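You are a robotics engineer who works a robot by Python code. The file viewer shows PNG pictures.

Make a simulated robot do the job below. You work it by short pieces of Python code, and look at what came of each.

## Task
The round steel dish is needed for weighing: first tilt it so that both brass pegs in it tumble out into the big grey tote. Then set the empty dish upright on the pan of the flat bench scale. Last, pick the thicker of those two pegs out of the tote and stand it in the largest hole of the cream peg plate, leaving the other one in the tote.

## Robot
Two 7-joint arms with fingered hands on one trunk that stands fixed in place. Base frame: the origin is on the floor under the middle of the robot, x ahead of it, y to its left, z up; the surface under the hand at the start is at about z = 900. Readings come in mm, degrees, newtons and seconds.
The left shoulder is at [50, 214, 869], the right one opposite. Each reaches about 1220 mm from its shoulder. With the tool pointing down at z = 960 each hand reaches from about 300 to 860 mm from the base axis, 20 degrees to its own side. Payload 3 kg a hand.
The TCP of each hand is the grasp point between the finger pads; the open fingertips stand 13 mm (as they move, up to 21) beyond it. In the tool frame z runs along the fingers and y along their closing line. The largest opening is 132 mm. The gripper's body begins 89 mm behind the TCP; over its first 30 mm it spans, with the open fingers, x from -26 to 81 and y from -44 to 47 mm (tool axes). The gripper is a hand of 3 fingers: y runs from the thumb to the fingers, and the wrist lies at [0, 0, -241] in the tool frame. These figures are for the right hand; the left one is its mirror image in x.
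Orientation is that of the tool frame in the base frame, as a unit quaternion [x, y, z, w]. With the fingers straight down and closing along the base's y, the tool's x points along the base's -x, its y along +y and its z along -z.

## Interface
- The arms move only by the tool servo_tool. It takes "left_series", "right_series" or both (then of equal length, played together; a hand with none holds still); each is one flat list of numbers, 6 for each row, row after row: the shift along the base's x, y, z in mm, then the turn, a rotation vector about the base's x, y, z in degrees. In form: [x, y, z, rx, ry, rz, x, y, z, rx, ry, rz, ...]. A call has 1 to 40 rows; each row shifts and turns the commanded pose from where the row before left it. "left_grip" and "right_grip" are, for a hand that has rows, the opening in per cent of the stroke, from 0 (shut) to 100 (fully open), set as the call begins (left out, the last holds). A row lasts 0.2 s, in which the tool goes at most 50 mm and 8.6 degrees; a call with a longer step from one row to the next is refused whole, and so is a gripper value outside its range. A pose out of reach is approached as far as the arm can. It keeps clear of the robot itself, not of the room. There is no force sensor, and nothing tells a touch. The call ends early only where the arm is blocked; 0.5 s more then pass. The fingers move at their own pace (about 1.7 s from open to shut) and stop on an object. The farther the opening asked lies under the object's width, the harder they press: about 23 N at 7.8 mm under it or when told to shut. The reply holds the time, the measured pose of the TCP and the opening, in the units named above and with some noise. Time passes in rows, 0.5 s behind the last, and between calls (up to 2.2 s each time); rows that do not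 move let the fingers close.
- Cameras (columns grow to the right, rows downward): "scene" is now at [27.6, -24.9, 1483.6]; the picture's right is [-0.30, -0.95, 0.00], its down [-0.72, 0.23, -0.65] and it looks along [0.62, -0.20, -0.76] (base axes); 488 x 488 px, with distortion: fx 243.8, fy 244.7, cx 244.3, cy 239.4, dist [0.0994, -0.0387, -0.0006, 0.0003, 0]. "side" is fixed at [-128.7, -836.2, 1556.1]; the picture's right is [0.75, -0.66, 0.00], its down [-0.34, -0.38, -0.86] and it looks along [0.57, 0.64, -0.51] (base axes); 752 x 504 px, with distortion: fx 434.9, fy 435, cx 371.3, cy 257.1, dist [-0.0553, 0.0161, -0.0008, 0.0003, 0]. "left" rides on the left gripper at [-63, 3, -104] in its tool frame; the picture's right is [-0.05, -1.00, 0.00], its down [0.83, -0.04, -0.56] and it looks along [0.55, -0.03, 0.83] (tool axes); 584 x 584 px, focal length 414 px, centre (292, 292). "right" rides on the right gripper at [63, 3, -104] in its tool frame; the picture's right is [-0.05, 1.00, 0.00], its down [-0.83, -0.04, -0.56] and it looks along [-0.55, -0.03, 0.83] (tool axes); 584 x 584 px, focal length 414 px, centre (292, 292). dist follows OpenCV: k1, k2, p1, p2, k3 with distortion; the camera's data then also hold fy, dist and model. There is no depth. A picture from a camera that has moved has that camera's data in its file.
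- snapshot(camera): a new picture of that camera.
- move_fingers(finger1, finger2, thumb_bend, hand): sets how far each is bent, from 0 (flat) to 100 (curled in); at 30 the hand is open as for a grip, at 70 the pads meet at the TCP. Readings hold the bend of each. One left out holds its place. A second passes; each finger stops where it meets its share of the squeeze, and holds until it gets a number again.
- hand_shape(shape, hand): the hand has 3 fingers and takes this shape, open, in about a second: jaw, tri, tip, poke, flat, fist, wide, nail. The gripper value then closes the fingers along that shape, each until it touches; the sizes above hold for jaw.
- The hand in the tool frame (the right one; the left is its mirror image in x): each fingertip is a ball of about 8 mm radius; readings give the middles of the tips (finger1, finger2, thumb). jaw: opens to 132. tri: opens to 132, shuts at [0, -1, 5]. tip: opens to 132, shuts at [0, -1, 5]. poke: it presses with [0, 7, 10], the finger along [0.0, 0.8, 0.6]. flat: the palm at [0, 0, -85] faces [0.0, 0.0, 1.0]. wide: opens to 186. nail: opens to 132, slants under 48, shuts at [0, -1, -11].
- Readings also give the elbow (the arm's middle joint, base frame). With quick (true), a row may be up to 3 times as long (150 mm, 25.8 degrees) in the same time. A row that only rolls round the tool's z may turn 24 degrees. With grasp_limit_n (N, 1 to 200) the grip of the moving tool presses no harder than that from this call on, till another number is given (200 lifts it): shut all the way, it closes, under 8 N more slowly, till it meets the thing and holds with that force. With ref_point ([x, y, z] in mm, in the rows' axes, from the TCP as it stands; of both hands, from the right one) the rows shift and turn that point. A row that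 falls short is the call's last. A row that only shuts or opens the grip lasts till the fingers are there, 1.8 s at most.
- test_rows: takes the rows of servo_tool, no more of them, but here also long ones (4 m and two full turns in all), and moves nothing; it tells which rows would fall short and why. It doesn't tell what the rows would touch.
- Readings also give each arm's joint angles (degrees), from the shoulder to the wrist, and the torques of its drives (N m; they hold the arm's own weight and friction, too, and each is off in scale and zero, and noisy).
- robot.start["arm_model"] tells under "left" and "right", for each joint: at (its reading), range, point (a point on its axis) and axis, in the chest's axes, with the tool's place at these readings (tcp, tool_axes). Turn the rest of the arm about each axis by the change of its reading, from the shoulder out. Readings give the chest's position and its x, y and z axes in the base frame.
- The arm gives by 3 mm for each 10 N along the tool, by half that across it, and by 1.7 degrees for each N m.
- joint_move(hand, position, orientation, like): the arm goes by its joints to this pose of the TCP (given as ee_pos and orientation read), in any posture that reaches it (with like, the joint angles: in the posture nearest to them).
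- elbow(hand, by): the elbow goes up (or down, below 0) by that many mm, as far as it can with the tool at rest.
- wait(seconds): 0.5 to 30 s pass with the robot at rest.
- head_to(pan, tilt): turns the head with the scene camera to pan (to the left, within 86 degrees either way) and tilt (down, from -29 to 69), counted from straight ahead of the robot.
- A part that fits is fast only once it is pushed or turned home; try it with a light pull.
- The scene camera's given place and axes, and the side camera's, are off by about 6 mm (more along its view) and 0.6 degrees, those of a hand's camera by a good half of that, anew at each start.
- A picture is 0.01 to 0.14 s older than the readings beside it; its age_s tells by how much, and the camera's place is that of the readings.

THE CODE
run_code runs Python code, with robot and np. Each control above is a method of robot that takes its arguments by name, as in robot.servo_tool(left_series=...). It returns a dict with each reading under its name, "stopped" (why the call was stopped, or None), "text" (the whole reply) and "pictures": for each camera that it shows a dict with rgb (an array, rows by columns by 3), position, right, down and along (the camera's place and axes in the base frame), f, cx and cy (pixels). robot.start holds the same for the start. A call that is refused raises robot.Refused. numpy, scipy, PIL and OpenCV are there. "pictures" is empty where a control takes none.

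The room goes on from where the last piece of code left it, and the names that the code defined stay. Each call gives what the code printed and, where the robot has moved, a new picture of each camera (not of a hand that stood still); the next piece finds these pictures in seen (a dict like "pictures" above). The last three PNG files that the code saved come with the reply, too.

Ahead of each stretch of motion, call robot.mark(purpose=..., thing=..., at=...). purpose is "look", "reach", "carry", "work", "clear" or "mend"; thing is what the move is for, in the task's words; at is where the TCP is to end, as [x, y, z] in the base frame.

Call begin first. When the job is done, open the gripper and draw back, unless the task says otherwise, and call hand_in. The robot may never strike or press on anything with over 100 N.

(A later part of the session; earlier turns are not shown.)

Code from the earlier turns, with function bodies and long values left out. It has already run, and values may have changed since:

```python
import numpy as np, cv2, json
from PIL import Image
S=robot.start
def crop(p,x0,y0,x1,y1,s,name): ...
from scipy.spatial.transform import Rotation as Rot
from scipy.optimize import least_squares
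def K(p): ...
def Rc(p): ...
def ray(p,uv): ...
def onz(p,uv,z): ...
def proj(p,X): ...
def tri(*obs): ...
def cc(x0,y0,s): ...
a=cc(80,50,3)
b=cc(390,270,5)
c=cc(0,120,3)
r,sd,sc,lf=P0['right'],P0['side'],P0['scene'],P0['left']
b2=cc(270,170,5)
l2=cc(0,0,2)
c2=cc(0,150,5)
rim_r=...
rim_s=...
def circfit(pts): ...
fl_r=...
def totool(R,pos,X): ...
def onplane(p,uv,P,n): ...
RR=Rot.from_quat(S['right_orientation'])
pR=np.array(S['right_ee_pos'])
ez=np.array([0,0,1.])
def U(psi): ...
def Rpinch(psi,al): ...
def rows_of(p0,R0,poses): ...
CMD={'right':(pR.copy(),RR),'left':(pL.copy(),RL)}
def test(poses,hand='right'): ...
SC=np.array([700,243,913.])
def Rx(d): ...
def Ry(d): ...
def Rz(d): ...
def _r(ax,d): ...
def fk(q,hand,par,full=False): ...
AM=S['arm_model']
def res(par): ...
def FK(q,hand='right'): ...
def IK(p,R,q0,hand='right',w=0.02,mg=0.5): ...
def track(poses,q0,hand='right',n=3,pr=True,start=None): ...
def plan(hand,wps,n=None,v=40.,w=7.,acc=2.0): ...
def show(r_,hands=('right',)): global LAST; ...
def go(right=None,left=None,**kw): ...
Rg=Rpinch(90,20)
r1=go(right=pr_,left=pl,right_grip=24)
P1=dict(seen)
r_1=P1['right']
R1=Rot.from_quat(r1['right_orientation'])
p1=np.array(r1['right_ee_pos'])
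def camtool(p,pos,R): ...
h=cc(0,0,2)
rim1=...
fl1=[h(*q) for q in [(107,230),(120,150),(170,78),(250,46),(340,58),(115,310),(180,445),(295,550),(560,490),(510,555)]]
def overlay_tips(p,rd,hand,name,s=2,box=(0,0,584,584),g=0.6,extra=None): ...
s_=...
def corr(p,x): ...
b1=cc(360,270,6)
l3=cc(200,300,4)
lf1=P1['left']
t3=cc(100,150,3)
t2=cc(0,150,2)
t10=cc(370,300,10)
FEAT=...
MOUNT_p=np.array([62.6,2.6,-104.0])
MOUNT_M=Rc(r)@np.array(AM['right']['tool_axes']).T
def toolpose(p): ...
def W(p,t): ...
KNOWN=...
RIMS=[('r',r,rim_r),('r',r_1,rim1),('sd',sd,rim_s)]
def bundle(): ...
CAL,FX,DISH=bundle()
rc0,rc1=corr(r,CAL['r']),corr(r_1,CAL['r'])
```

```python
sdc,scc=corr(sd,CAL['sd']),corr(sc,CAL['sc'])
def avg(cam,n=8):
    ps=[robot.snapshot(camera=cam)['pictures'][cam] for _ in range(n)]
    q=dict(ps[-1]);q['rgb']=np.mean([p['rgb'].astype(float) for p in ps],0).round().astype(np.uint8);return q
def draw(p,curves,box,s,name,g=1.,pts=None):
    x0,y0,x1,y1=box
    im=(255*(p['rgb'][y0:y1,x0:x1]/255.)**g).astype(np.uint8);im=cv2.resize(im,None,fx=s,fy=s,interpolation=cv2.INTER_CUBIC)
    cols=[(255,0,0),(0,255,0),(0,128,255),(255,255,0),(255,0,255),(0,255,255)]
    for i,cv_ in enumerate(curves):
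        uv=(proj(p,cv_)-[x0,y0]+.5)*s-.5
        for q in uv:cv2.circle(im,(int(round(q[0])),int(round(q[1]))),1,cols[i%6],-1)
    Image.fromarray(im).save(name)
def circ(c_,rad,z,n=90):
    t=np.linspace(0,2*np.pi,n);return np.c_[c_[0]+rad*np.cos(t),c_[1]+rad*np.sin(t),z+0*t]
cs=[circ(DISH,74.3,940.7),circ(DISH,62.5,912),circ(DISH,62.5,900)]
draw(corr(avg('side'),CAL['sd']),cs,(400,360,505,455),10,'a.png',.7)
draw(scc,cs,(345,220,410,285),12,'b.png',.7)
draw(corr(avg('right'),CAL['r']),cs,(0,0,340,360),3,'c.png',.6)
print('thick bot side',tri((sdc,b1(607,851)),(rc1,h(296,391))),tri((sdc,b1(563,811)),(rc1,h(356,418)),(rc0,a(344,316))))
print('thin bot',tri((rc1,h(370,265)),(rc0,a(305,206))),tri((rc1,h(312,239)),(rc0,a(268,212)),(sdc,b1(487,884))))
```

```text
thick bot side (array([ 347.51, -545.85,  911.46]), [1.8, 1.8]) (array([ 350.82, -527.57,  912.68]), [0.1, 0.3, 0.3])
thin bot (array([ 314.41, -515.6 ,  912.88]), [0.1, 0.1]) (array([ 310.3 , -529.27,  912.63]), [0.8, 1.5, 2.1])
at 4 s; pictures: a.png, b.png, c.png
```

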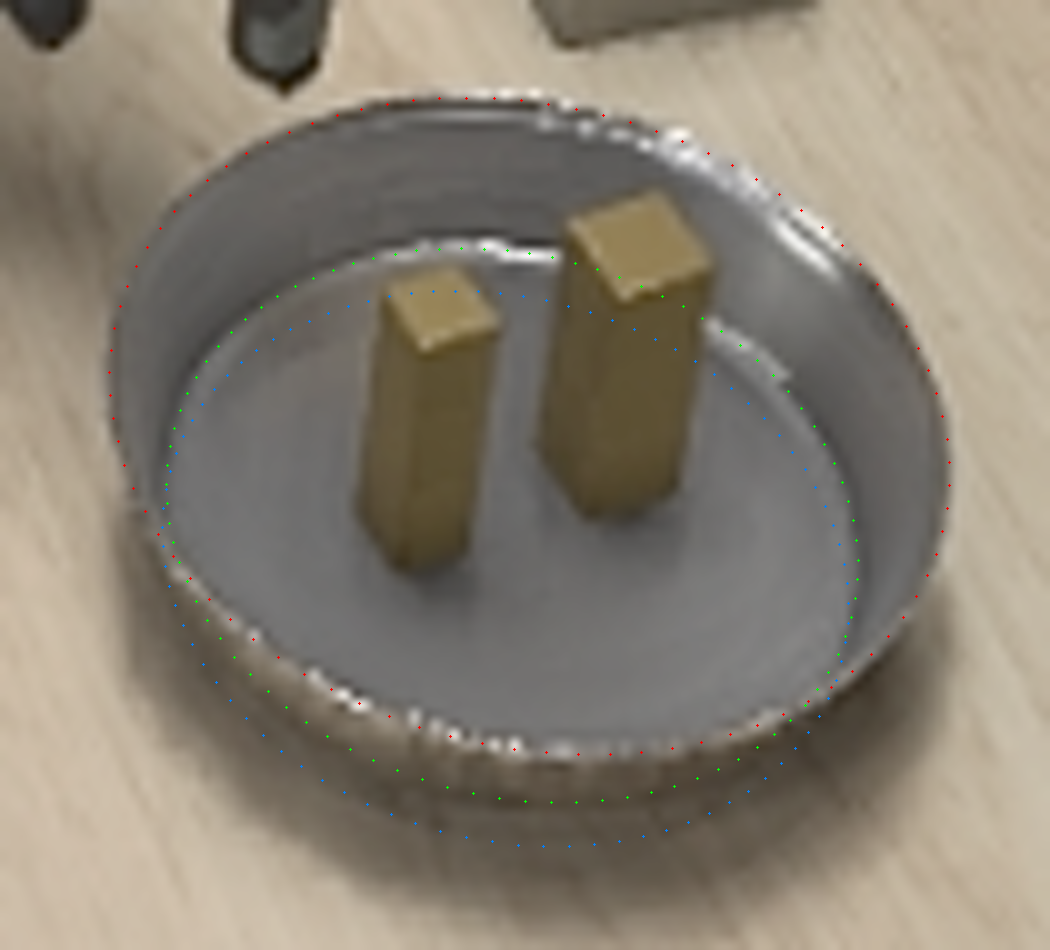

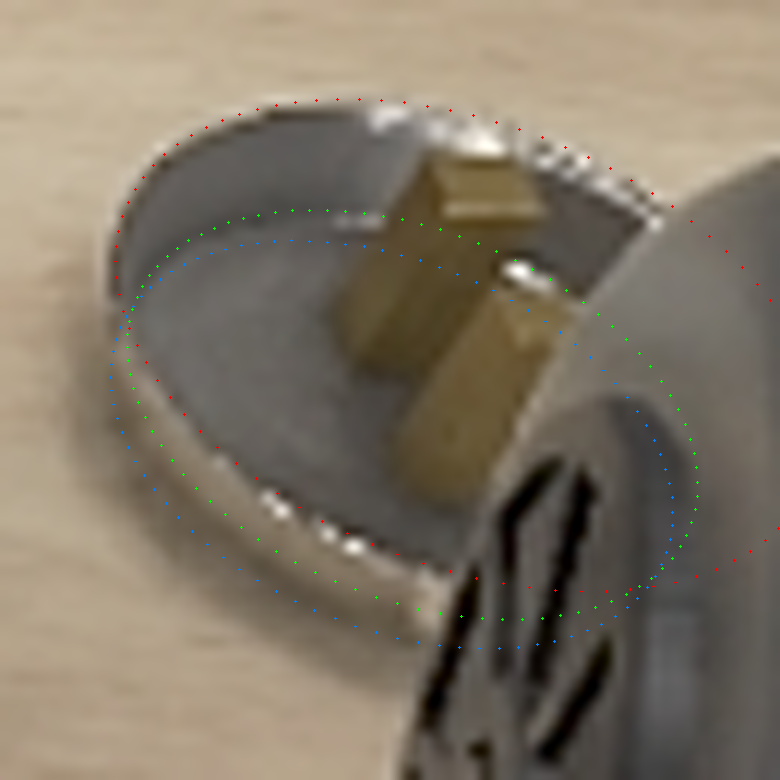

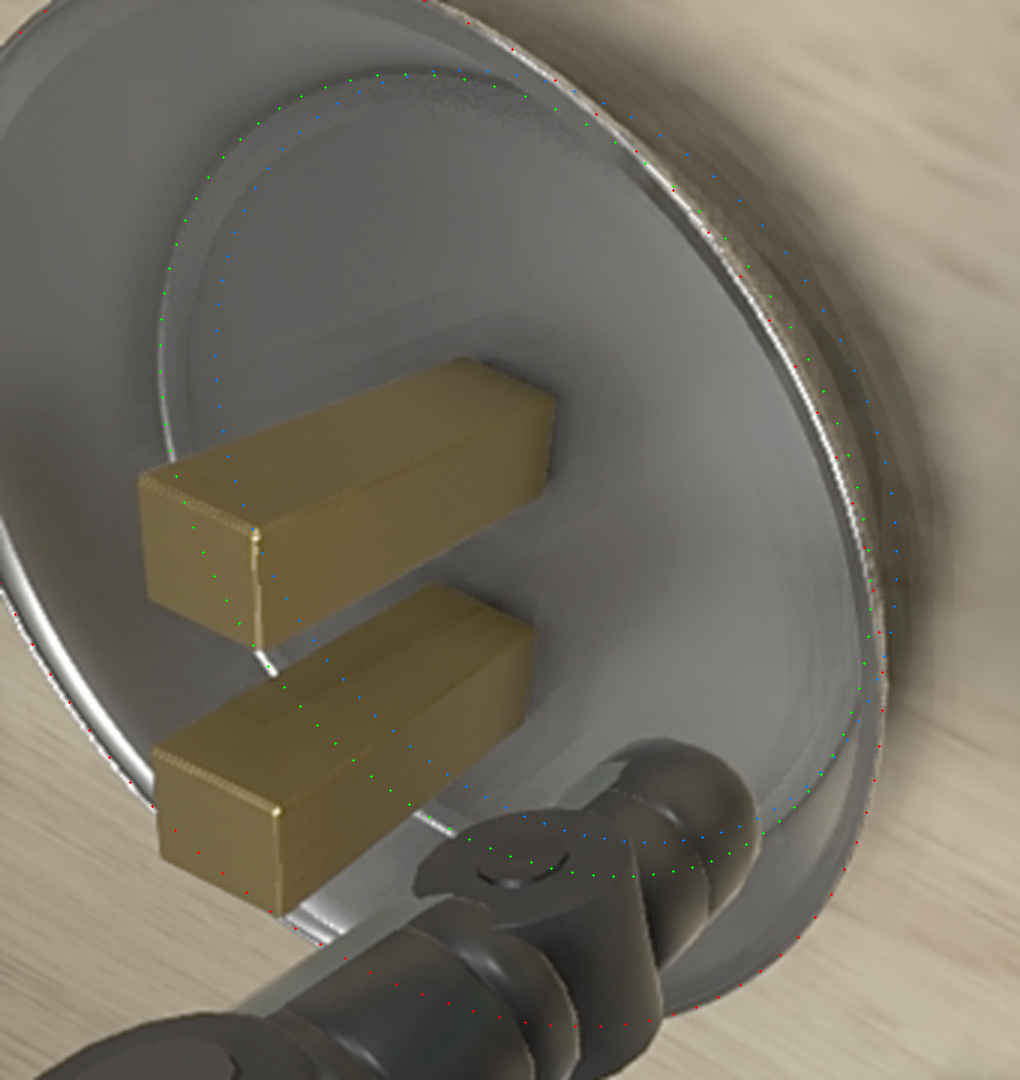

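```python
DCc=np.array([337.3,-531.8,0.]);AL=42;PS=90
Rg=Rpinch(PS,AL);pg=DCc+68.8*U(PS)+[0,0,922.3]+[-1.2,0,0]
wd=np.sin(np.radians(22))*U(PS)+np.cos(np.radians(22))*ez
pa=pg-Rg.apply([0,2.5,0])
wps=[(pa+34*wd,Rg),(pa,Rg)]
track(wps+[(pg+[0,0,30],Rg),(pg+[30,30,150],Rg),([480,-200,1075],Rg),([560,60,1070],Rg)],r1['right_joint angles'])
T=test(wps+[(pg+[0,0,30],Rg),(pg+[30,30,150],Rg),([480,-200,1075],Rg),([560,60,1070],Rg),([560,80,1070],Rpinch(90,AL-30)),([560,60,1090],Rpinch(90,AL-60)),([560,20,1105],Rpinch(90,AL-90)),([560,-20,1105],Rpinch(90,AL-115)),([560,60,1120],Rpinch(90,AL-50)),([580,130,1100],Rpinch(120,AL)),(SC+69*U(165)+[0,0,170],Rpinch(165,AL)),(SC+69*U(165)+[0,0,25],Rpinch(165,AL))])
print(T['text'])
```

```text
[ 336. -452.  955.] [  5.3  -0.5   7.7  36.5 -69.5  21.  -44. ] 18.2
[ 336. -465.  924.] [  7.9   1.4   5.6  36.5 -70.4  18.8 -41.6] 27.5
[ 336. -463.  952.] [  7.4  -0.3   6.8  36.5 -69.7  20.  -45. ] 18.8
[ 366. -433. 1072.] [ -2.8  -3.4   6.9  32.7 -57.7  25.5 -60.6] 0.0
[ 480 -200 1075] [-32.1   4.7   2.4  24.2 -39.4  31.4 -52.1] 0.0
[ 560   60 1070] [-44.5  14.8  -1.3  11.2 -31.1  38.5 -53. ] 25.5
right hand would fall short: row 1, 2, 3, 6, 7 (row 1: joint 4 at its end (1 is at the shoulder); short by 10.0 mm and 9.0 degrees; another posture of the arm reaches the last pose)
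right fingertips at the last pose, as now bent (base frame): [[618.0, 254.0, 919.0], [624.0, 277.0, 919.0], [655.0, 256.0, 953.0]]
at 4 s; pictures: scene, side
```

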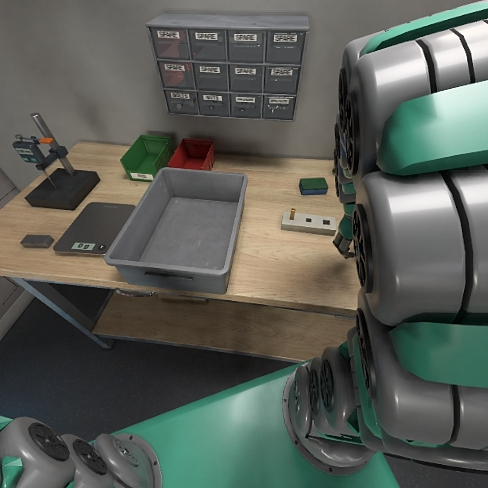

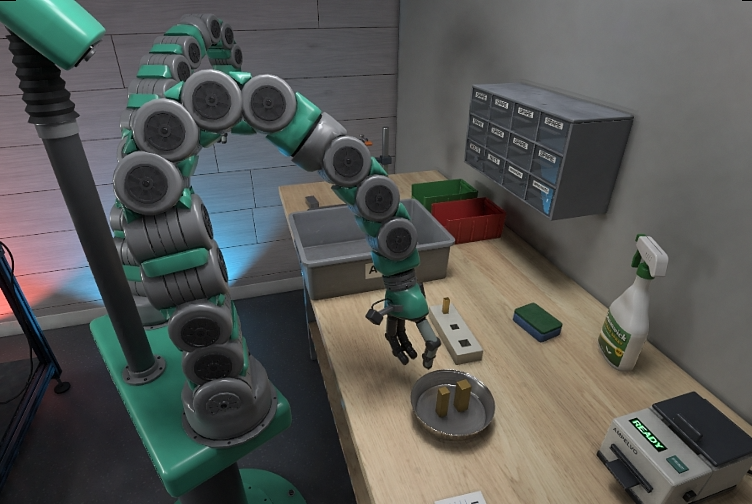

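```python
def grasp_wps(PS,AL=42):
    Rg=Rpinch(PS,AL);pg=DCc+68.8*U(PS)+[0,0,922.3]+[-1.2,0,0]
    wd=np.sin(np.radians(22))*U(PS)+np.cos(np.radians(22))*ez
    pa=pg-Rg.apply([0,2.5,0]);return Rg,pg,pa,[(pa+34*wd,Rg),(pa,Rg)]
for PS in (80,74,68):
    Rg,pg,pa,wps=grasp_wps(PS)
    print(PS,test(wps)['text'].split('\n')[0]);track(wps,r1['right_joint angles'])
def pourpose(pp,be,lip,al=42):
    b_=np.radians(be);u=U(pp);du=np.cos(b_)*u+np.sin(b_)*ez; dn=np.cos(b_)*ez-np.sin(b_)*u
    return np.array(lip)+143*du-18.5*dn,Rpinch(pp,al-be)
for pp in (95,105,115):
    u=U(pp);L0=np.array([550,-30,0.])
    seq=[(pg+[0,0,140],Rg),([450,-200,1075],Rpinch(pp-10,42))]+[pourpose(pp,be,L0+u*du+[0,0,z]) for be,du,z in[(0,-50,1075),(15,-40,1040),(30,-25,1000),(60,-5,965),(90,15,960),(110,25,960),(60,15,1020)]]+[([590,150,1100],Rpinch(135,35)),(SC+69*U(165)+[0,0,120],Rpinch(165,AL)),(SC+69*U(165)+[0,0,25],Rpinch(165,AL))]
    print(pp,test(wps+seq)['text'].split('\n')[0])
    if pp==105:track(wps+seq,r1['right_joint angles'])
```

```text
80 every row is in reach
[ 350. -453.  955.] [  5.3   1.8 -22.   35.7   3.5  12.1 -85.8] 0.0
[ 348. -466.  924.] [  6.2   3.1 -19.5  36.5  -6.2   9.9 -75.8] 0.1
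74 every row is in reach
[ 358. -455.  955.] [  8.9   2.7 -22.3  34.    4.3  14.3 -82.5] 0.0
[ 355. -467.  924.] [  9.5   4.  -22.5  34.9   5.2  12.  -81.2] 0.0
68 every row is in reach
[ 366. -458.  955.] [ 12.8   3.6 -22.5  32.2   4.8  16.5 -79. ] 0.0
[ 361. -470.  924.] [ 13.2   4.8 -22.7  33.1   5.7  14.3 -77.8] 0.0
95 every row is in reach
105 every row is in reach
[ 366. -458.  955.] [ 12.8   3.6 -22.5  32.2   4.8  16.5 -79. ] 0.0
[ 361. -470.  924.] [ 13.2   4.8 -22.7  33.1   5.7  14.3 -77.8] 0.0
[ 362. -468. 1062.] [ 19.3   0.4 -20.6  29.   -0.8  21.6 -86.8] 0.0
[ 450 -200 1075] [-12.7   1.6 -23.5  25.4   5.6  26.7 -82.2] 0.0
[ 526.   60. 1056.] [-21.1  11.9 -20.5  11.9  -4.9  36.7 -64.1] 0.0
[ 523.   69. 1059.] [-19.6  10.  -17.6  13.3   4.9  34.  -68.2] 0.0
[ 522.   74. 1055.] [-17.8   8.5 -14.3  15.5  14.1  31.  -74.4] 0.0
[ 529.   50. 1080.] [-11.6   6.7  -4.7  18.9  27.   28.2 -92.8] 0.0
[ 541.    2. 1103.] [  -3.     8.     5.5   20.2   35.8   29.9 -110.4] 0.0
[ 552.  -36. 1101.] [   1.7   10.8   11.2   20.4   40.7   32.6 -120.4] 0.0
[ 523.   69. 1135.] [-12.1   6.8  -4.9  16.1  27.2  31.4 -87.2] 0.0
[ 590  150 1100] [-22.7  12.7 -18.    9.   -7.5  33.6 -89.7] 0.0
[ 633.  261. 1033.] [ -20.4   13.8  -23.8   10.4   -6.9   24.5 -103.6] 0.0
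[633. 261. 938.] [-17.8  14.9 -27.8  12.1  -6.   21.3 -96.6] 0.0
115 every row is in reach
at 4 s; pictures: scene, side
```

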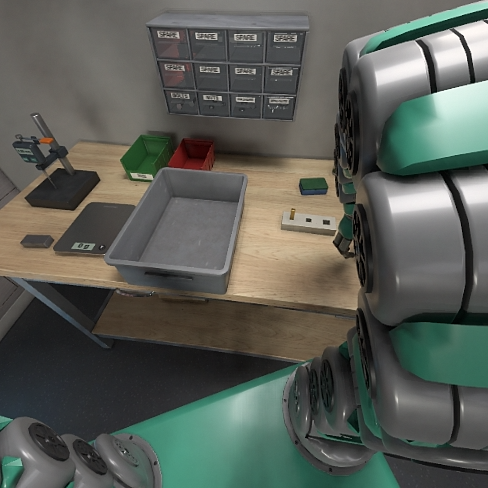

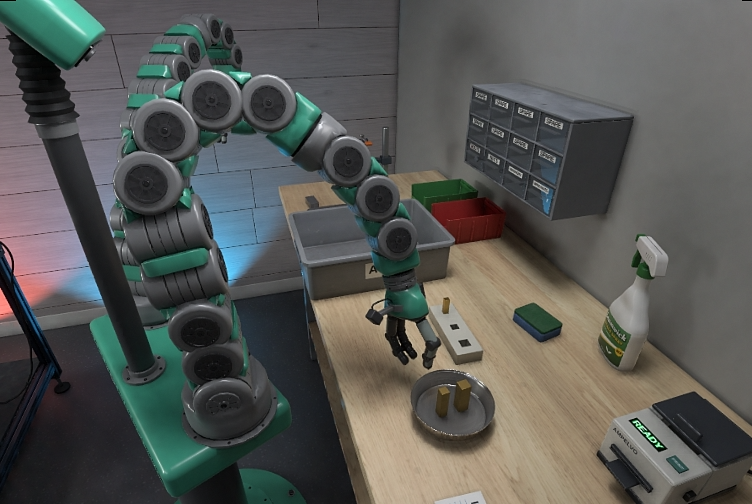

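```python
PS=74;Rg,pg,pa,wps=grasp_wps(PS)
robot.mark(purpose='reach',thing='round steel dish',at=[float(x) for x in pa])
wd=np.sin(np.radians(22))*U(PS)+np.cos(np.radians(22))*ez
r2=go(right=plan('right',[(pa+28*wd,Rg)],v=20,w=5.5),right_grip=11)
p=corr(r2['pictures']['right'],CAL['r']);print(toolpose(r2['pictures']['right'])[0]-CMD['right'][0])
draw(p,cs[:2],(0,0,584,584),2,'a.png',.6)
crop(r2['pictures']['side'],380,290,510,450,6,'b.png')
```

```text
t 5.8 stopped None
right [359.6, -456.7, 950.6] err [2.16 0.67 0.67] [ 0.22 -0.06 -0.12] w 14.4
  q [9.7, 2.9, -25.6, 34.0, 14.3, 14.2, -89.8] tq [0.68, -10.67, 0.6, -2.55, -1.0, 0.6, -0.09] tips [[11.2, 15.2, 4.7], [-12.0, 15.2, 5.2], [-0.4, -15.6, 3.7]] [66.0, 66.0, 66.0]
Traceback (most recent call last):
  File "code19", line 6, in <module>
    p=corr(r2['pictures']['right'],CAL['r']);print(toolpose(r2['pictures']['right'])[0]-CMD['right'][0])
           ~~~~~~~~~~~~~~^^^^^^^^^
KeyError: 'right'
at 6 s; pictures: scene, right, side
```

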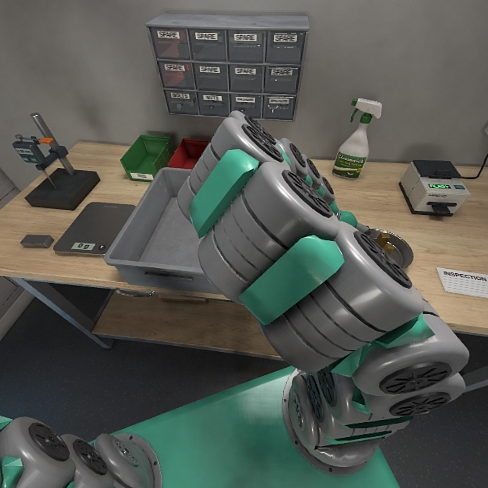

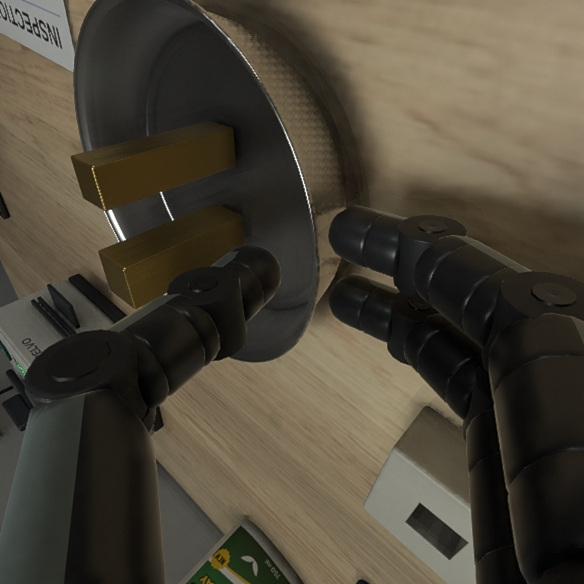

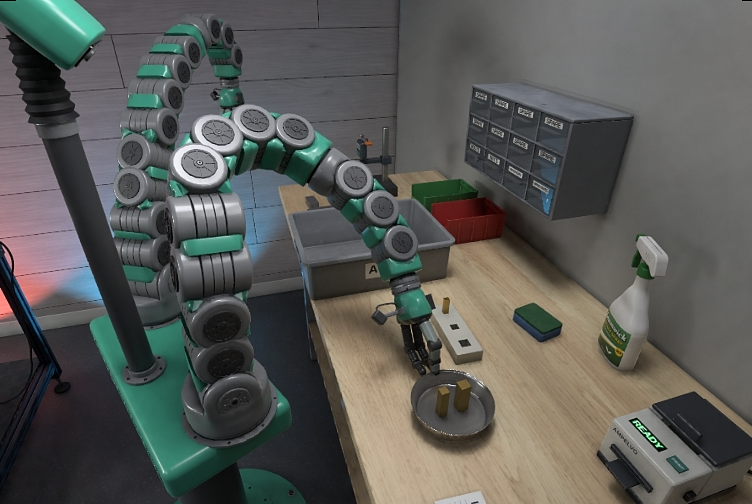

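```python
P2=dict(seen);r_2=P2['right']
p=corr(r_2,CAL['r']);print(toolpose(r_2)[0]-CMD['right'][0],FK(r2['right_joint angles'])[0]-CMD['right'][0])
draw(p,cs,(0,0,584,584),2,'a.png',.6)
overlay_tips(p,r2,'right','b.png',3,(100,100,500,400))
```

```text
[ 1.43 -1.2  -0.28] [ 1.66  0.71 -0.28]
at 6 s; pictures: a.png, b.png
```

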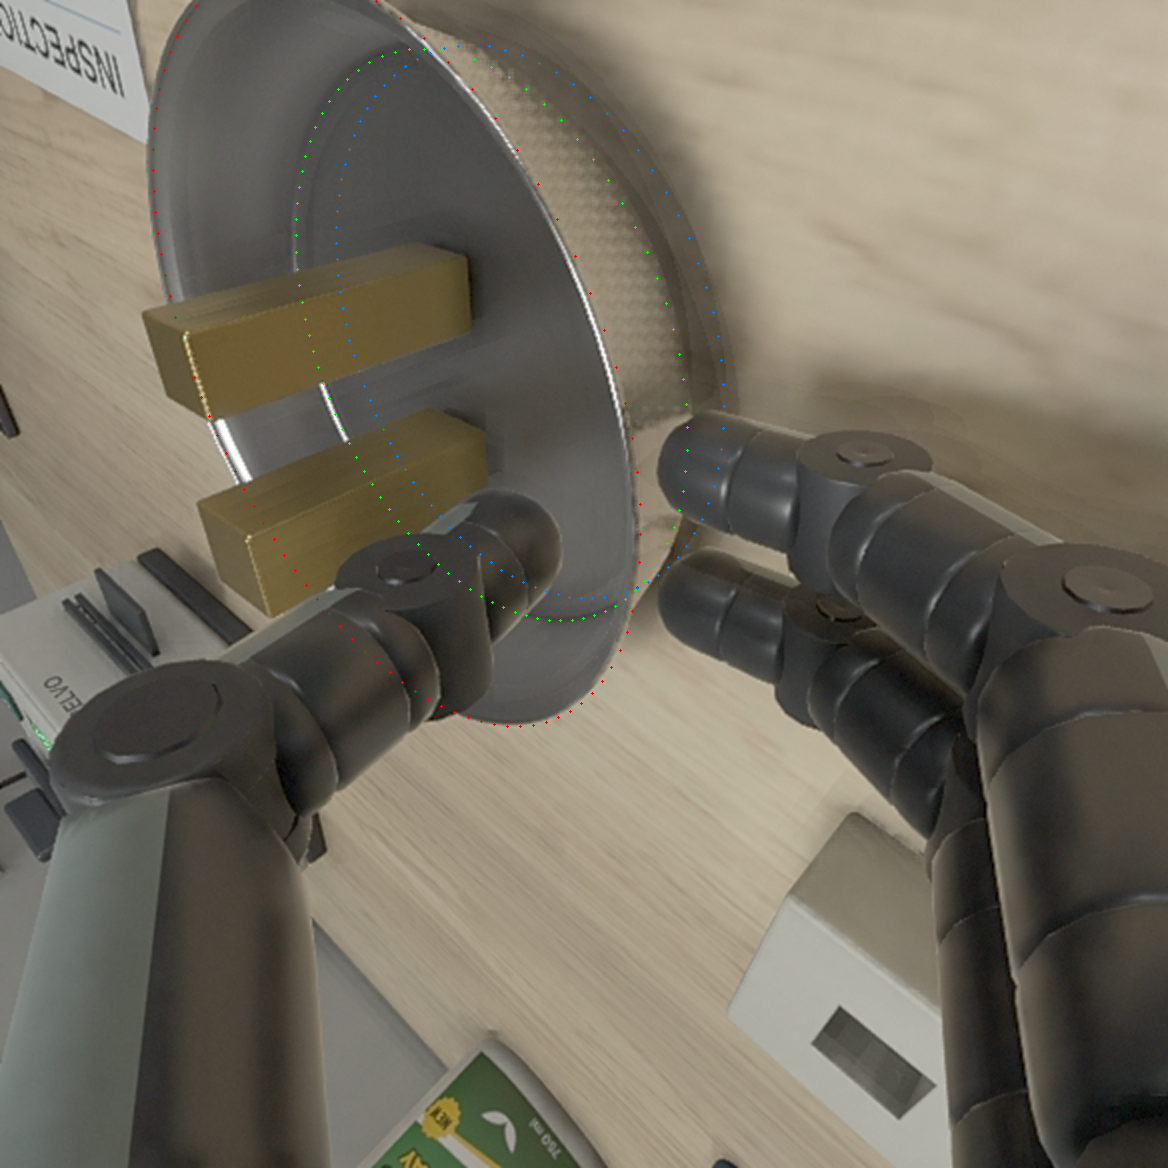

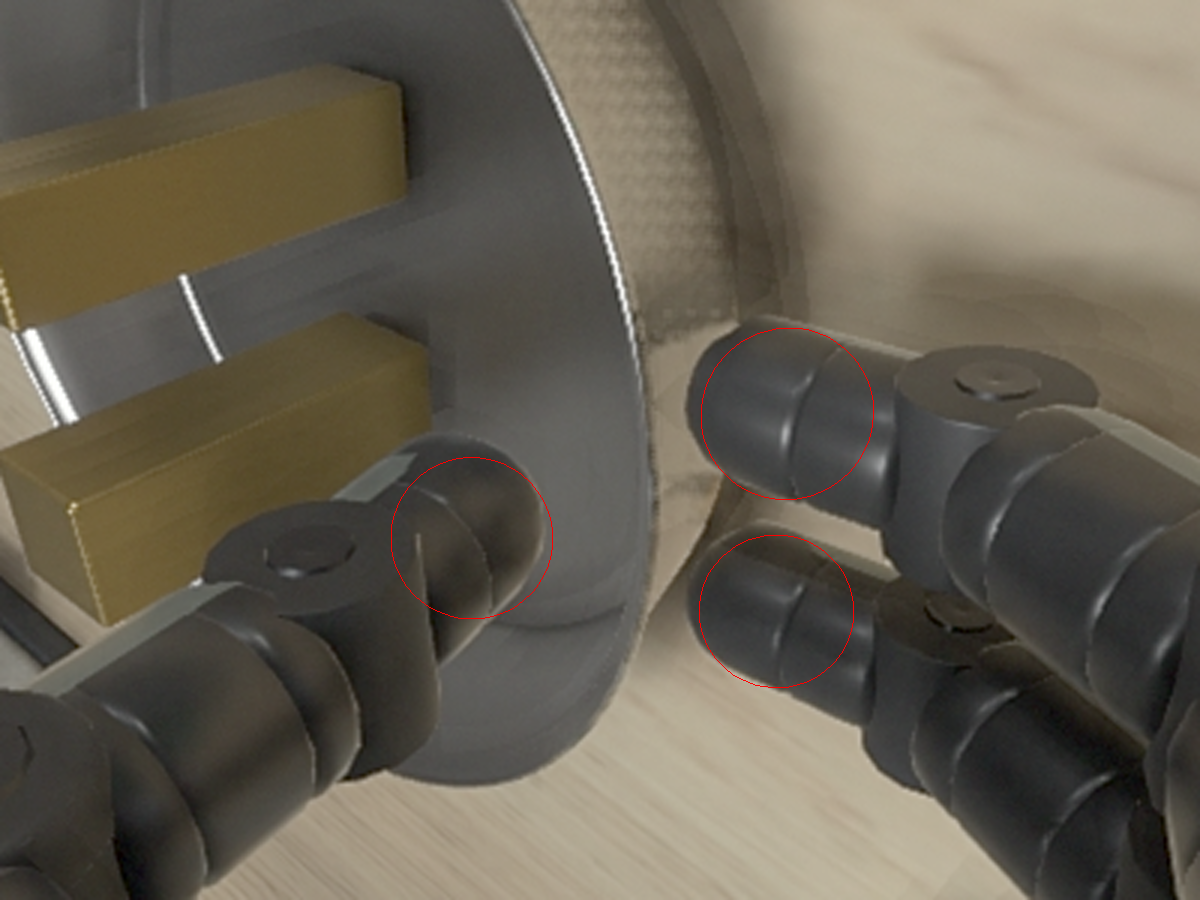

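```python
r3=go(right=plan('right',[(pa,Rg)],n=4))
r3=go(right=[((pa+pg)/2,Rg),(pg,Rg),(pg,Rg)],right_grip=0)
```

```text
t 7.1 stopped None
right [356.2, -466.7, 926.1] err [1.65 0.75 2.13] [ 0.22 -0.02 -0.02] w 14.4
  q [9.9, 3.9, -25.2, 34.8, 14.6, 12.3, -88.7] tq [1.03, -10.69, 0.39, 0.28, -0.9, -0.17, -0.12] tips [[11.2, 15.2, 4.7], [-12.0, 15.2, 5.2], [-0.4, -15.6, 3.7]] [66.0, 66.0, 66.0]
t 8.2 stopped None
right [357.3, -465.2, 923.7] err [2.24 0.47 1.4 ] [ 0.22 -0.02 -0.02] w 0.1
  q [9.7, 4.0, -25.2, 34.8, 14.8, 12.3, -88.5] tq [0.15, -11.41, 0.63, -2.02, -0.7, -0.3, -0.15] tips [[12.5, 7.6, 5.2], [-12.2, 6.2, 4.8], [0.0, -10.0, 4.2]] [70.0, 71.0, 70.0]
at 8 s; pictures: scene, right, side
```

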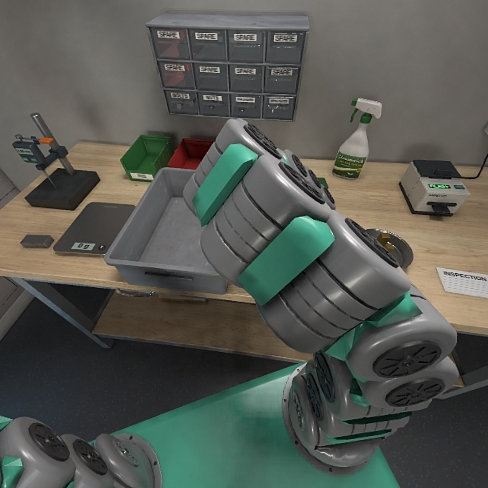

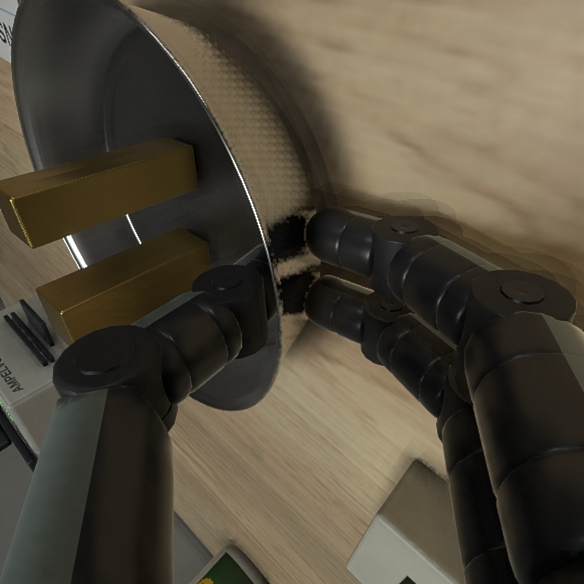

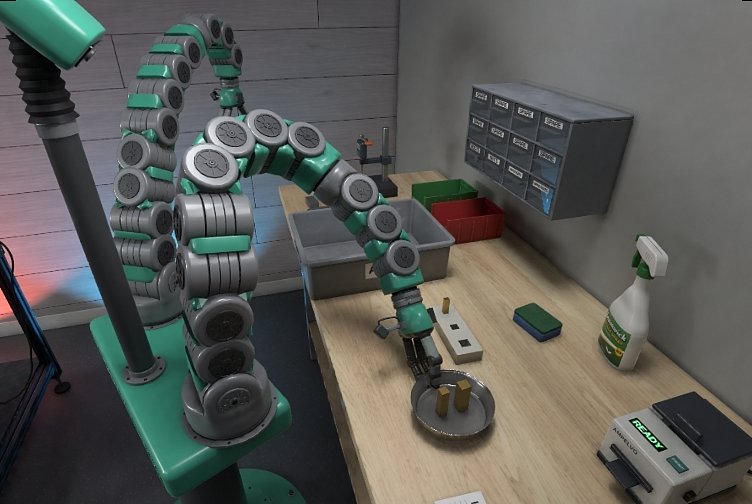

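```python
P3=dict(seen);r_3=P3['right']
draw(corr(r_3,CAL['r']),cs,(0,0,584,584),2,'a.png',.6)
robot.mark(purpose='carry',thing='round steel dish',at=[float(x) for x in pg+[0,0,22]])
r4=go(right=plan('right',[(pg+[0,0,22],Rg)],n=6))
```

```text
t 9.8 stopped None
right [357.1, -465.8, 945.1] err [ 2.04 -0.13  0.8 ] [ 0.36 -0.08 -0.11] w 0.6
  q [10.9, 3.0, -25.0, 34.2, 13.2, 13.5, -89.7] tq [0.0, -16.53, -2.85, -2.49, -1.94, -0.29, -0.02] tips [[11.5, 7.2, 5.0], [-11.7, 6.3, 4.1], [0.2, -9.1, 3.8]] [70.0, 71.0, 70.0]
at 10 s; pictures: scene, right, side, a.png
```

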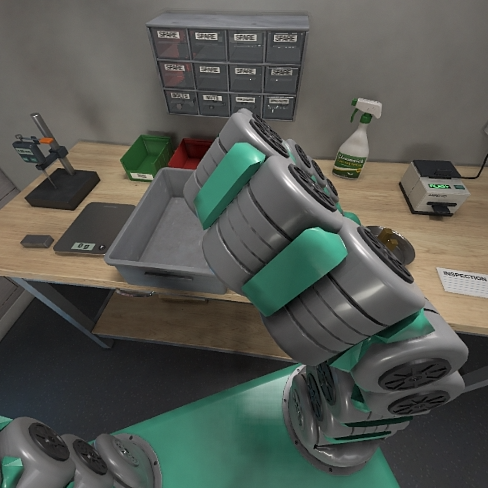

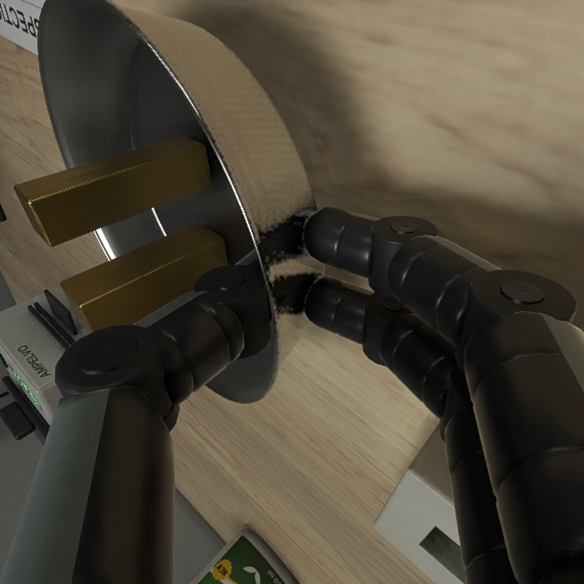

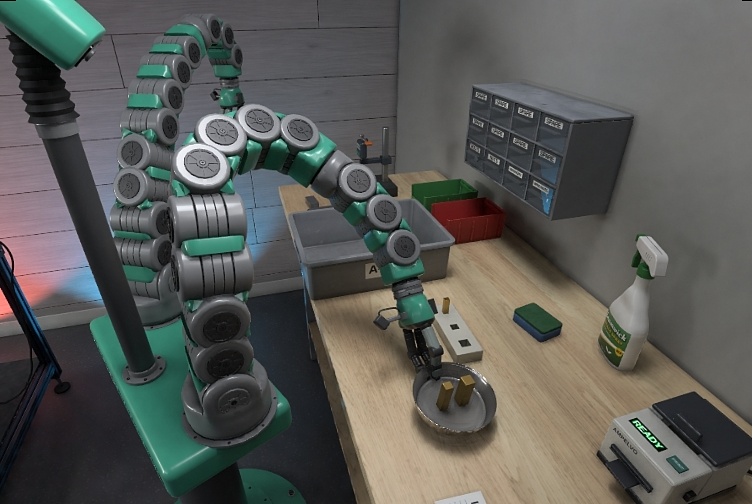

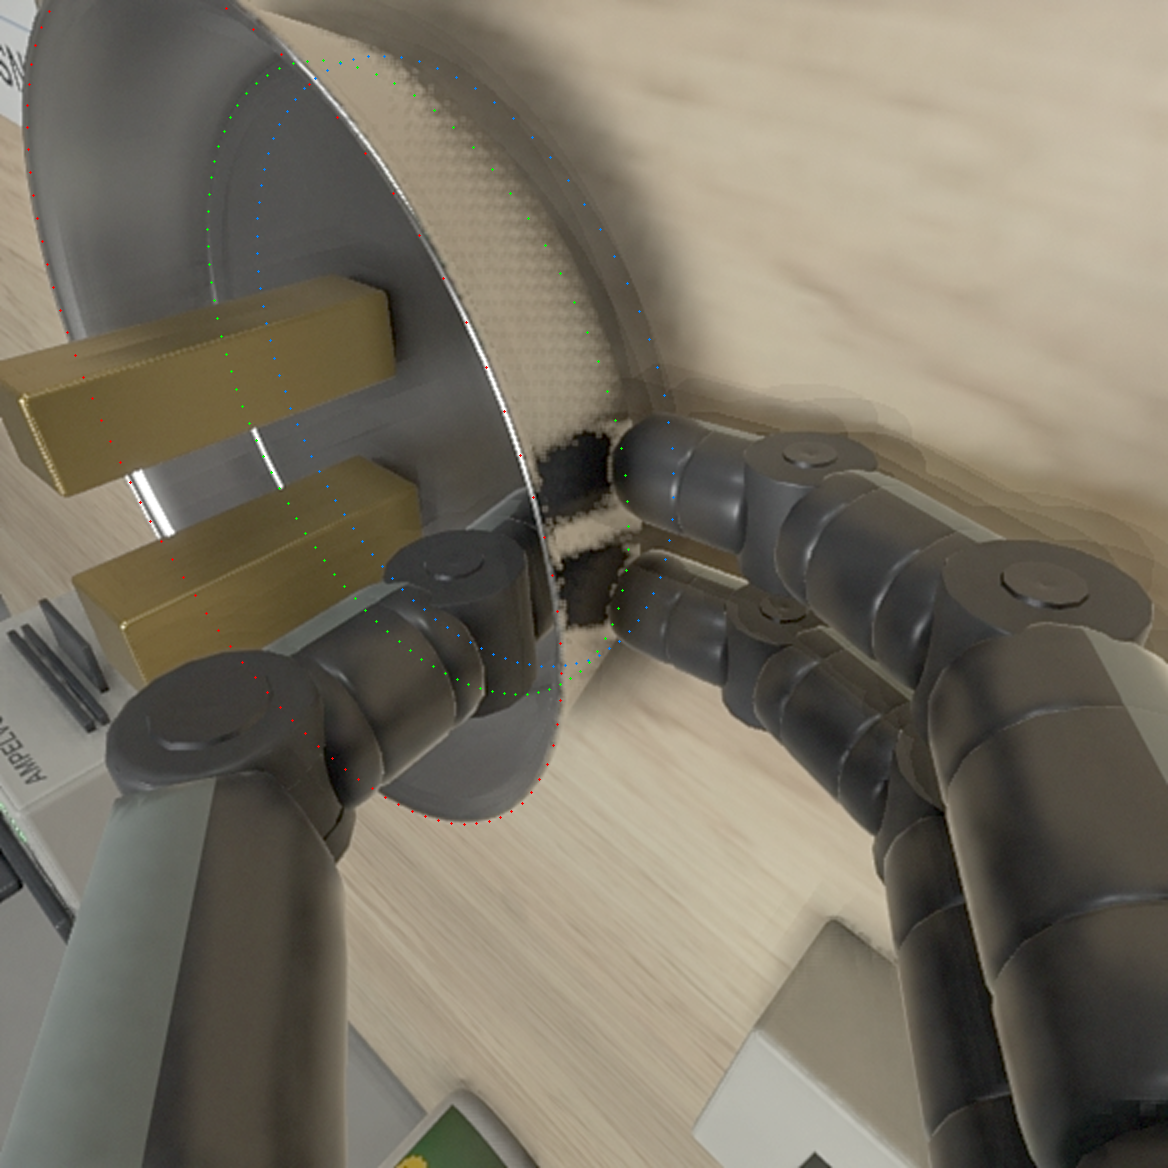

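```python
P4=dict(seen)
r_4=corr(avg('right',4),CAL['r']);s_4=corr(avg('side',6),CAL['sd'])
draw(r_4,[],(0,0,400,450),3,'a.png',.6)
draw(s_4,[],(400,350,505,455),10,'b.png',.7)
```

```text
at 10 s; pictures: a.png, b.png
```

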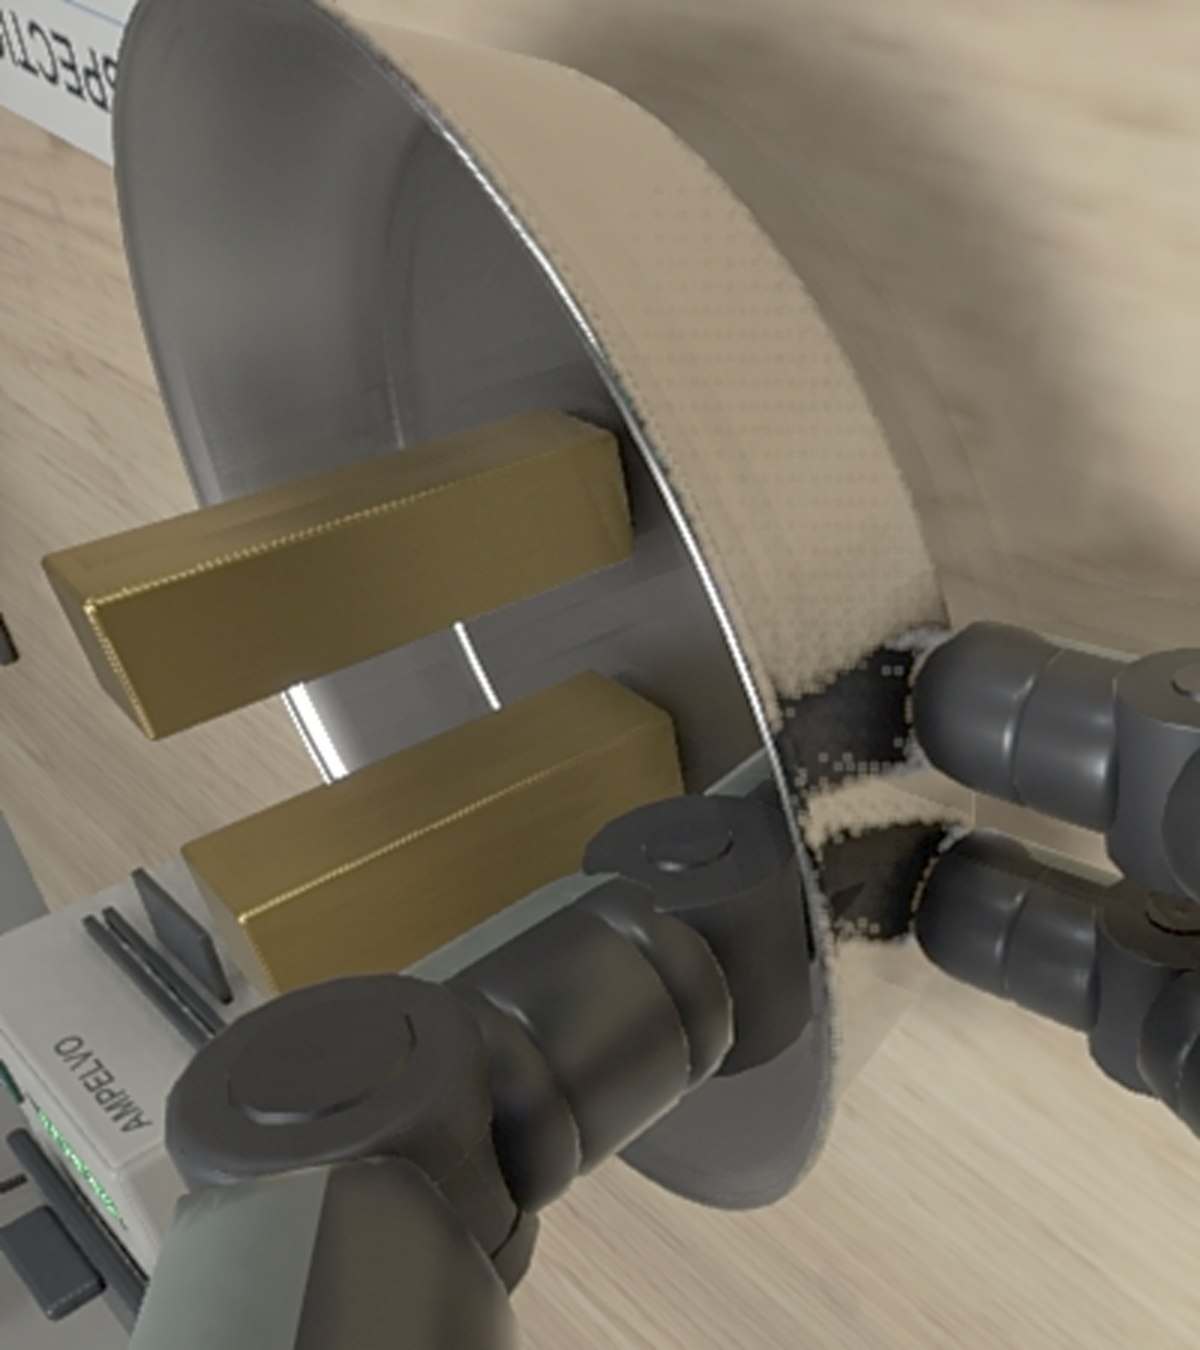

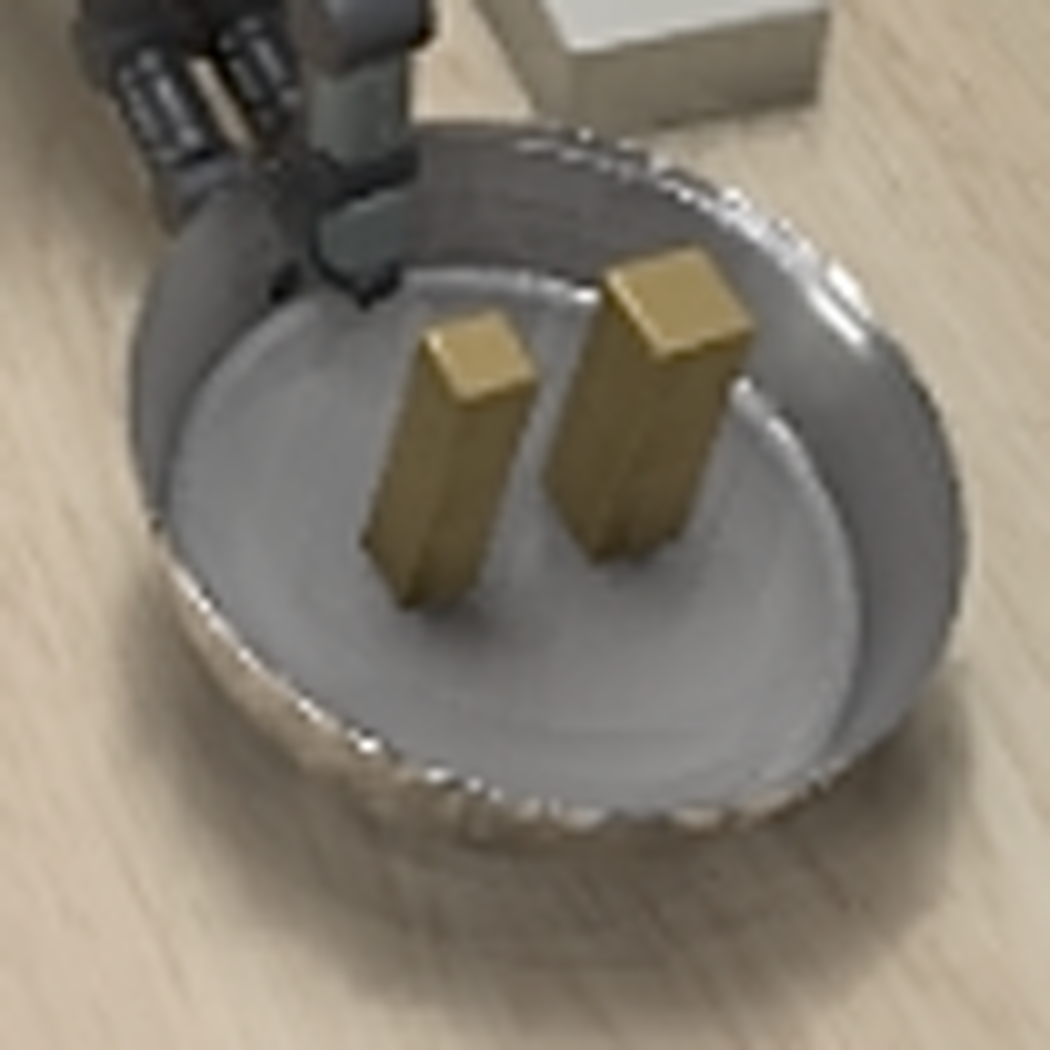

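```python
def fitrim(obs,c0,n0=ez,rad=74.3):
    n0=np.array(n0,float);e1=np.cross(n0,[.3,.9,.1]);e1/=np.linalg.norm(e1);e2=np.cross(n0,e1)
    t=np.linspace(0,2*np.pi,1441)
    def model(x):
        Rr=Rot.from_rotvec(np.radians(x[3]*e1+x[4]*e2));return x[:3]+rad*(np.outer(np.cos(t),Rr.apply(e1))+np.outer(np.sin(t),Rr.apply(e2))),Rr.apply(n0)
    def f(x):
        C,_=model(x);o=[]
        for p,pts,sg in obs:
            uv=proj(p,C)
            for q in pts:
                i=np.argmin(np.linalg.norm(uv[:-1]-q,axis=1));d=uv[i+1]-uv[i];d/=np.linalg.norm(d);e=np.array(q)-uv[i]
                o.append((e[0]*d[1]-e[1]*d[0])/sg)
        return np.array(o)
    s=least_squares(f,np.r_[c0,0,0],loss='soft_l1',diff_step=None);C,n=model(s.x);return s.x[:3],n,C[::16],np.sqrt(np.mean(s.fun**2))
k3=cc(0,0,3);k10=cc(400,350,10)
pr4=[k3(*q) for q in [(132,10),(113,130),(130,260),(160,380),(197,500),(285,700),(325,780),(630,1163),(730,1208),(795,1190),(828,1120),(833,1000),(815,860),(770,715),(700,535),(620,380),(530,235),(440,115),(345,15)]]
ps4=[k10(*q) for q in [(128,400),(150,290),(460,119),(600,135),(740,200),(880,330),(950,450),(967,560),(940,670),(860,765),(750,820),(600,826),(450,790),(310,718),(200,610)]]
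c4,n4,C4,e=fitrim([(r_4,pr4,1.5),(s_4,ps4,.5)],[337,-532,952])
def tilt(n,psi):return np.degrees(np.arctan2(-n@U(psi),n[2])),np.degrees(np.arctan2(n@U(psi+90),n[2]))
print(c4,n4,e,'far side down, roll',tilt(n4,PS))
du=U(PS)-n4*(U(PS)@n4);du/=np.linalg.norm(du)
for rr in (35,45,55,62):print(rr,c4-40.7*n4-rr*du)
print(fitrim([(r_4,pr4,1.5)],[337,-532,952])[:2])
```

```text
[ 337.61 -533.37  955.13] [ 0.02 -0.1   0.99] 1.2202078345513947 far side down, roll (np.float64(5.392206942361286), np.float64(-2.611060821300008))
35 [ 327.14 -562.65  911.37]
45 [ 324.35 -572.21  910.43]
55 [ 321.57 -581.76  909.49]
62 [ 319.62 -588.46  908.84]
(array([ 337.04, -531.6 ,  955.93]), array([ 0.02, -0.11,  0.99]))
at 10 s; pictures: none, as the robot has not moved
```

```python
def setdish(c_,n_,psi):
    """remember dish frame (rim centre, x toward pinch, z normal) relative to the commanded tool pose"""
    global D_p,D_R
    p0,R0=CMD['right'];du=p0-c_;du=du-n_*(du@n_);du/=np.linalg.norm(du)
    Rd=Rot.from_matrix(np.c_[du,np.cross(n_,du),n_]);D_R=R0.inv()*Rd;D_p=R0.inv().apply(c_-p0)
setdish(c4,n4,PS);print(D_p,D_R.as_matrix())
def Rdish(psi,be):return Rot.from_euler('z',psi,degrees=True)*Rot.from_euler('y',-be,degrees=True)
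def dishpose(c_,psi,be=0):
    R=Rdish(psi,be)*D_R.inv();return np.array(c_,float)-R.apply(D_p),R
def lippose(lip,psi,be):return dishpose(np.array(lip)+Rdish(psi,be).apply([74.3,0,0]),psi,be)
tote=[tri((sdc,b2(*q1)),(scc,c2(*q2)))[0] for q1,q2 in [((97,222),(522,555)),((180,474),(1137,612)),((925,350),(1237,125)),((725,145),(812,88))]]
print(np.array(tote),np.mean(tote,0))
TC=np.r_[np.mean(tote,0)[:2],0];PP=104;u=U(PP);L0=TC+[-10,0,0]
carry=[dishpose([339,-531,985],75),dishpose([352,-505,1050],78),dishpose([420,-340,1092],88),dishpose(L0+20*u+[0,0,1090],PP)]
pour=[lippose(L0+du_*u+[0,0,z],PP,be) for be,du_,z in[(14,-38,1050),(30,-15,1008),(60,15,978),(90,35,970),(110,42,970)]]
print(test(carry+pour+[lippose(L0+45*u+[0,0,970],PP,128)])['text'])
_=track(carry+pour,r4['right_joint angles'])
pc=plan('right',carry,v=32,w=3,acc=4);print(len(pc))
```

```text
[ -1.88 -59.19  38.72] [[ 0.02  1.   -0.05]
 [ 0.68 -0.04 -0.74]
 [-0.74 -0.02 -0.68]]
[[ 455.89  184.72 1014.31]
 [ 336.08  -80.12 1015.  ]
 [ 684.6  -240.49 1020.14]
 [ 811.04   20.93 1015.46]] [ 571.9   -28.74 1016.23]
every row is in reach
right fingertips at the last pose, as now bent (base frame): [[558.0, -53.0, 1101.0], [581.0, -49.0, 1100.0], [570.0, -54.0, 1085.0]]
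[ 357. -465.  968.] [  6.4   2.8 -27.8  34.6  13.   14.  -85.1] 0.0
[ 366. -438. 1033.] [  5.6   0.2 -27.4  32.7   9.4  17.7 -88.9] 0.0
[ 422. -271. 1075.] [ -8.5   0.4 -28.4  27.6  10.   25.3 -82.9] 0.0
[ 540.   57. 1073.] [-21.9  13.2 -20.2  10.5 -12.   38.5 -61.4] 0.0
[ 537.   73. 1068.] [-20.8  11.6 -17.8  11.4  -2.   36.1 -62.8] 0.0
[ 533.   85. 1064.] [-19.2   9.8 -14.8  13.4   8.8  32.8 -67.1] 0.0
[ 537.   70. 1093.] [-14.2   7.3  -6.   17.1  23.6  29.1 -83.1] 0.0
[ 549.   22. 1113.] [  -6.4    7.6    4.4   19.5   33.8   29.1 -101.8] 0.0
[ 560.  -20. 1110.] [  -1.1    9.7   10.8   20.2   38.9   31.1 -113.3] 0.0
25
at 10 s; pictures: scene, side
```

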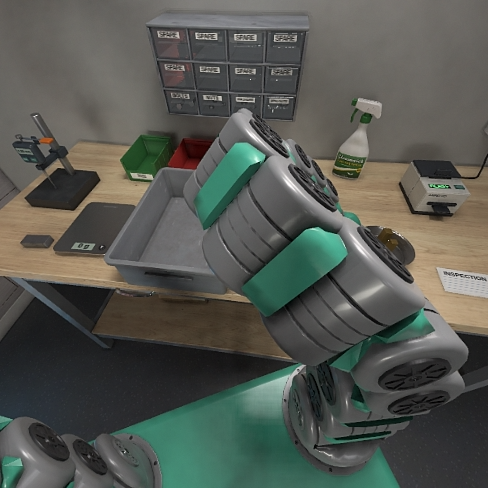

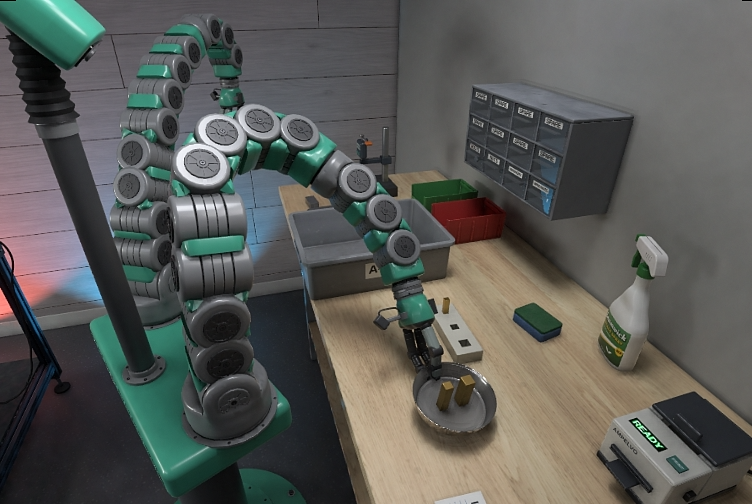

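```python
PP=107;u=U(PP)
carry=[dishpose([339,-531,985],75),dishpose([352,-505,1050],78),dishpose([420,-340,1092],89),dishpose(L0+8*u+[0,0,1088],PP)]
pc=plan('right',carry,v=30,w=3,acc=4)
print(len(pc),test(pc)['text'].split('\n')[0])
robot.mark(purpose='carry',thing='round steel dish',at=[float(x) for x in pc[-1][0]])
r5=go(right=pc)
```

```text
26 every row is in reach
t 15.4 stopped None
right [541.9, 43.9, 1073.0] err [ 2.39 -0.59  2.42] [-0.06  0.44 -0.08] w 0.2
  q [-13.6, 11.5, -25.2, 10.5, -3.8, 37.5, -65.7] tq [0.78, -25.09, 6.88, -5.99, -3.49, 1.5, -0.07] tips [[12.1, 7.5, 4.0], [-13.0, 8.7, 5.6], [0.2, -9.1, 3.8]] [71.0, 70.0, 70.0]
at 15 s; pictures: scene, right, side
```

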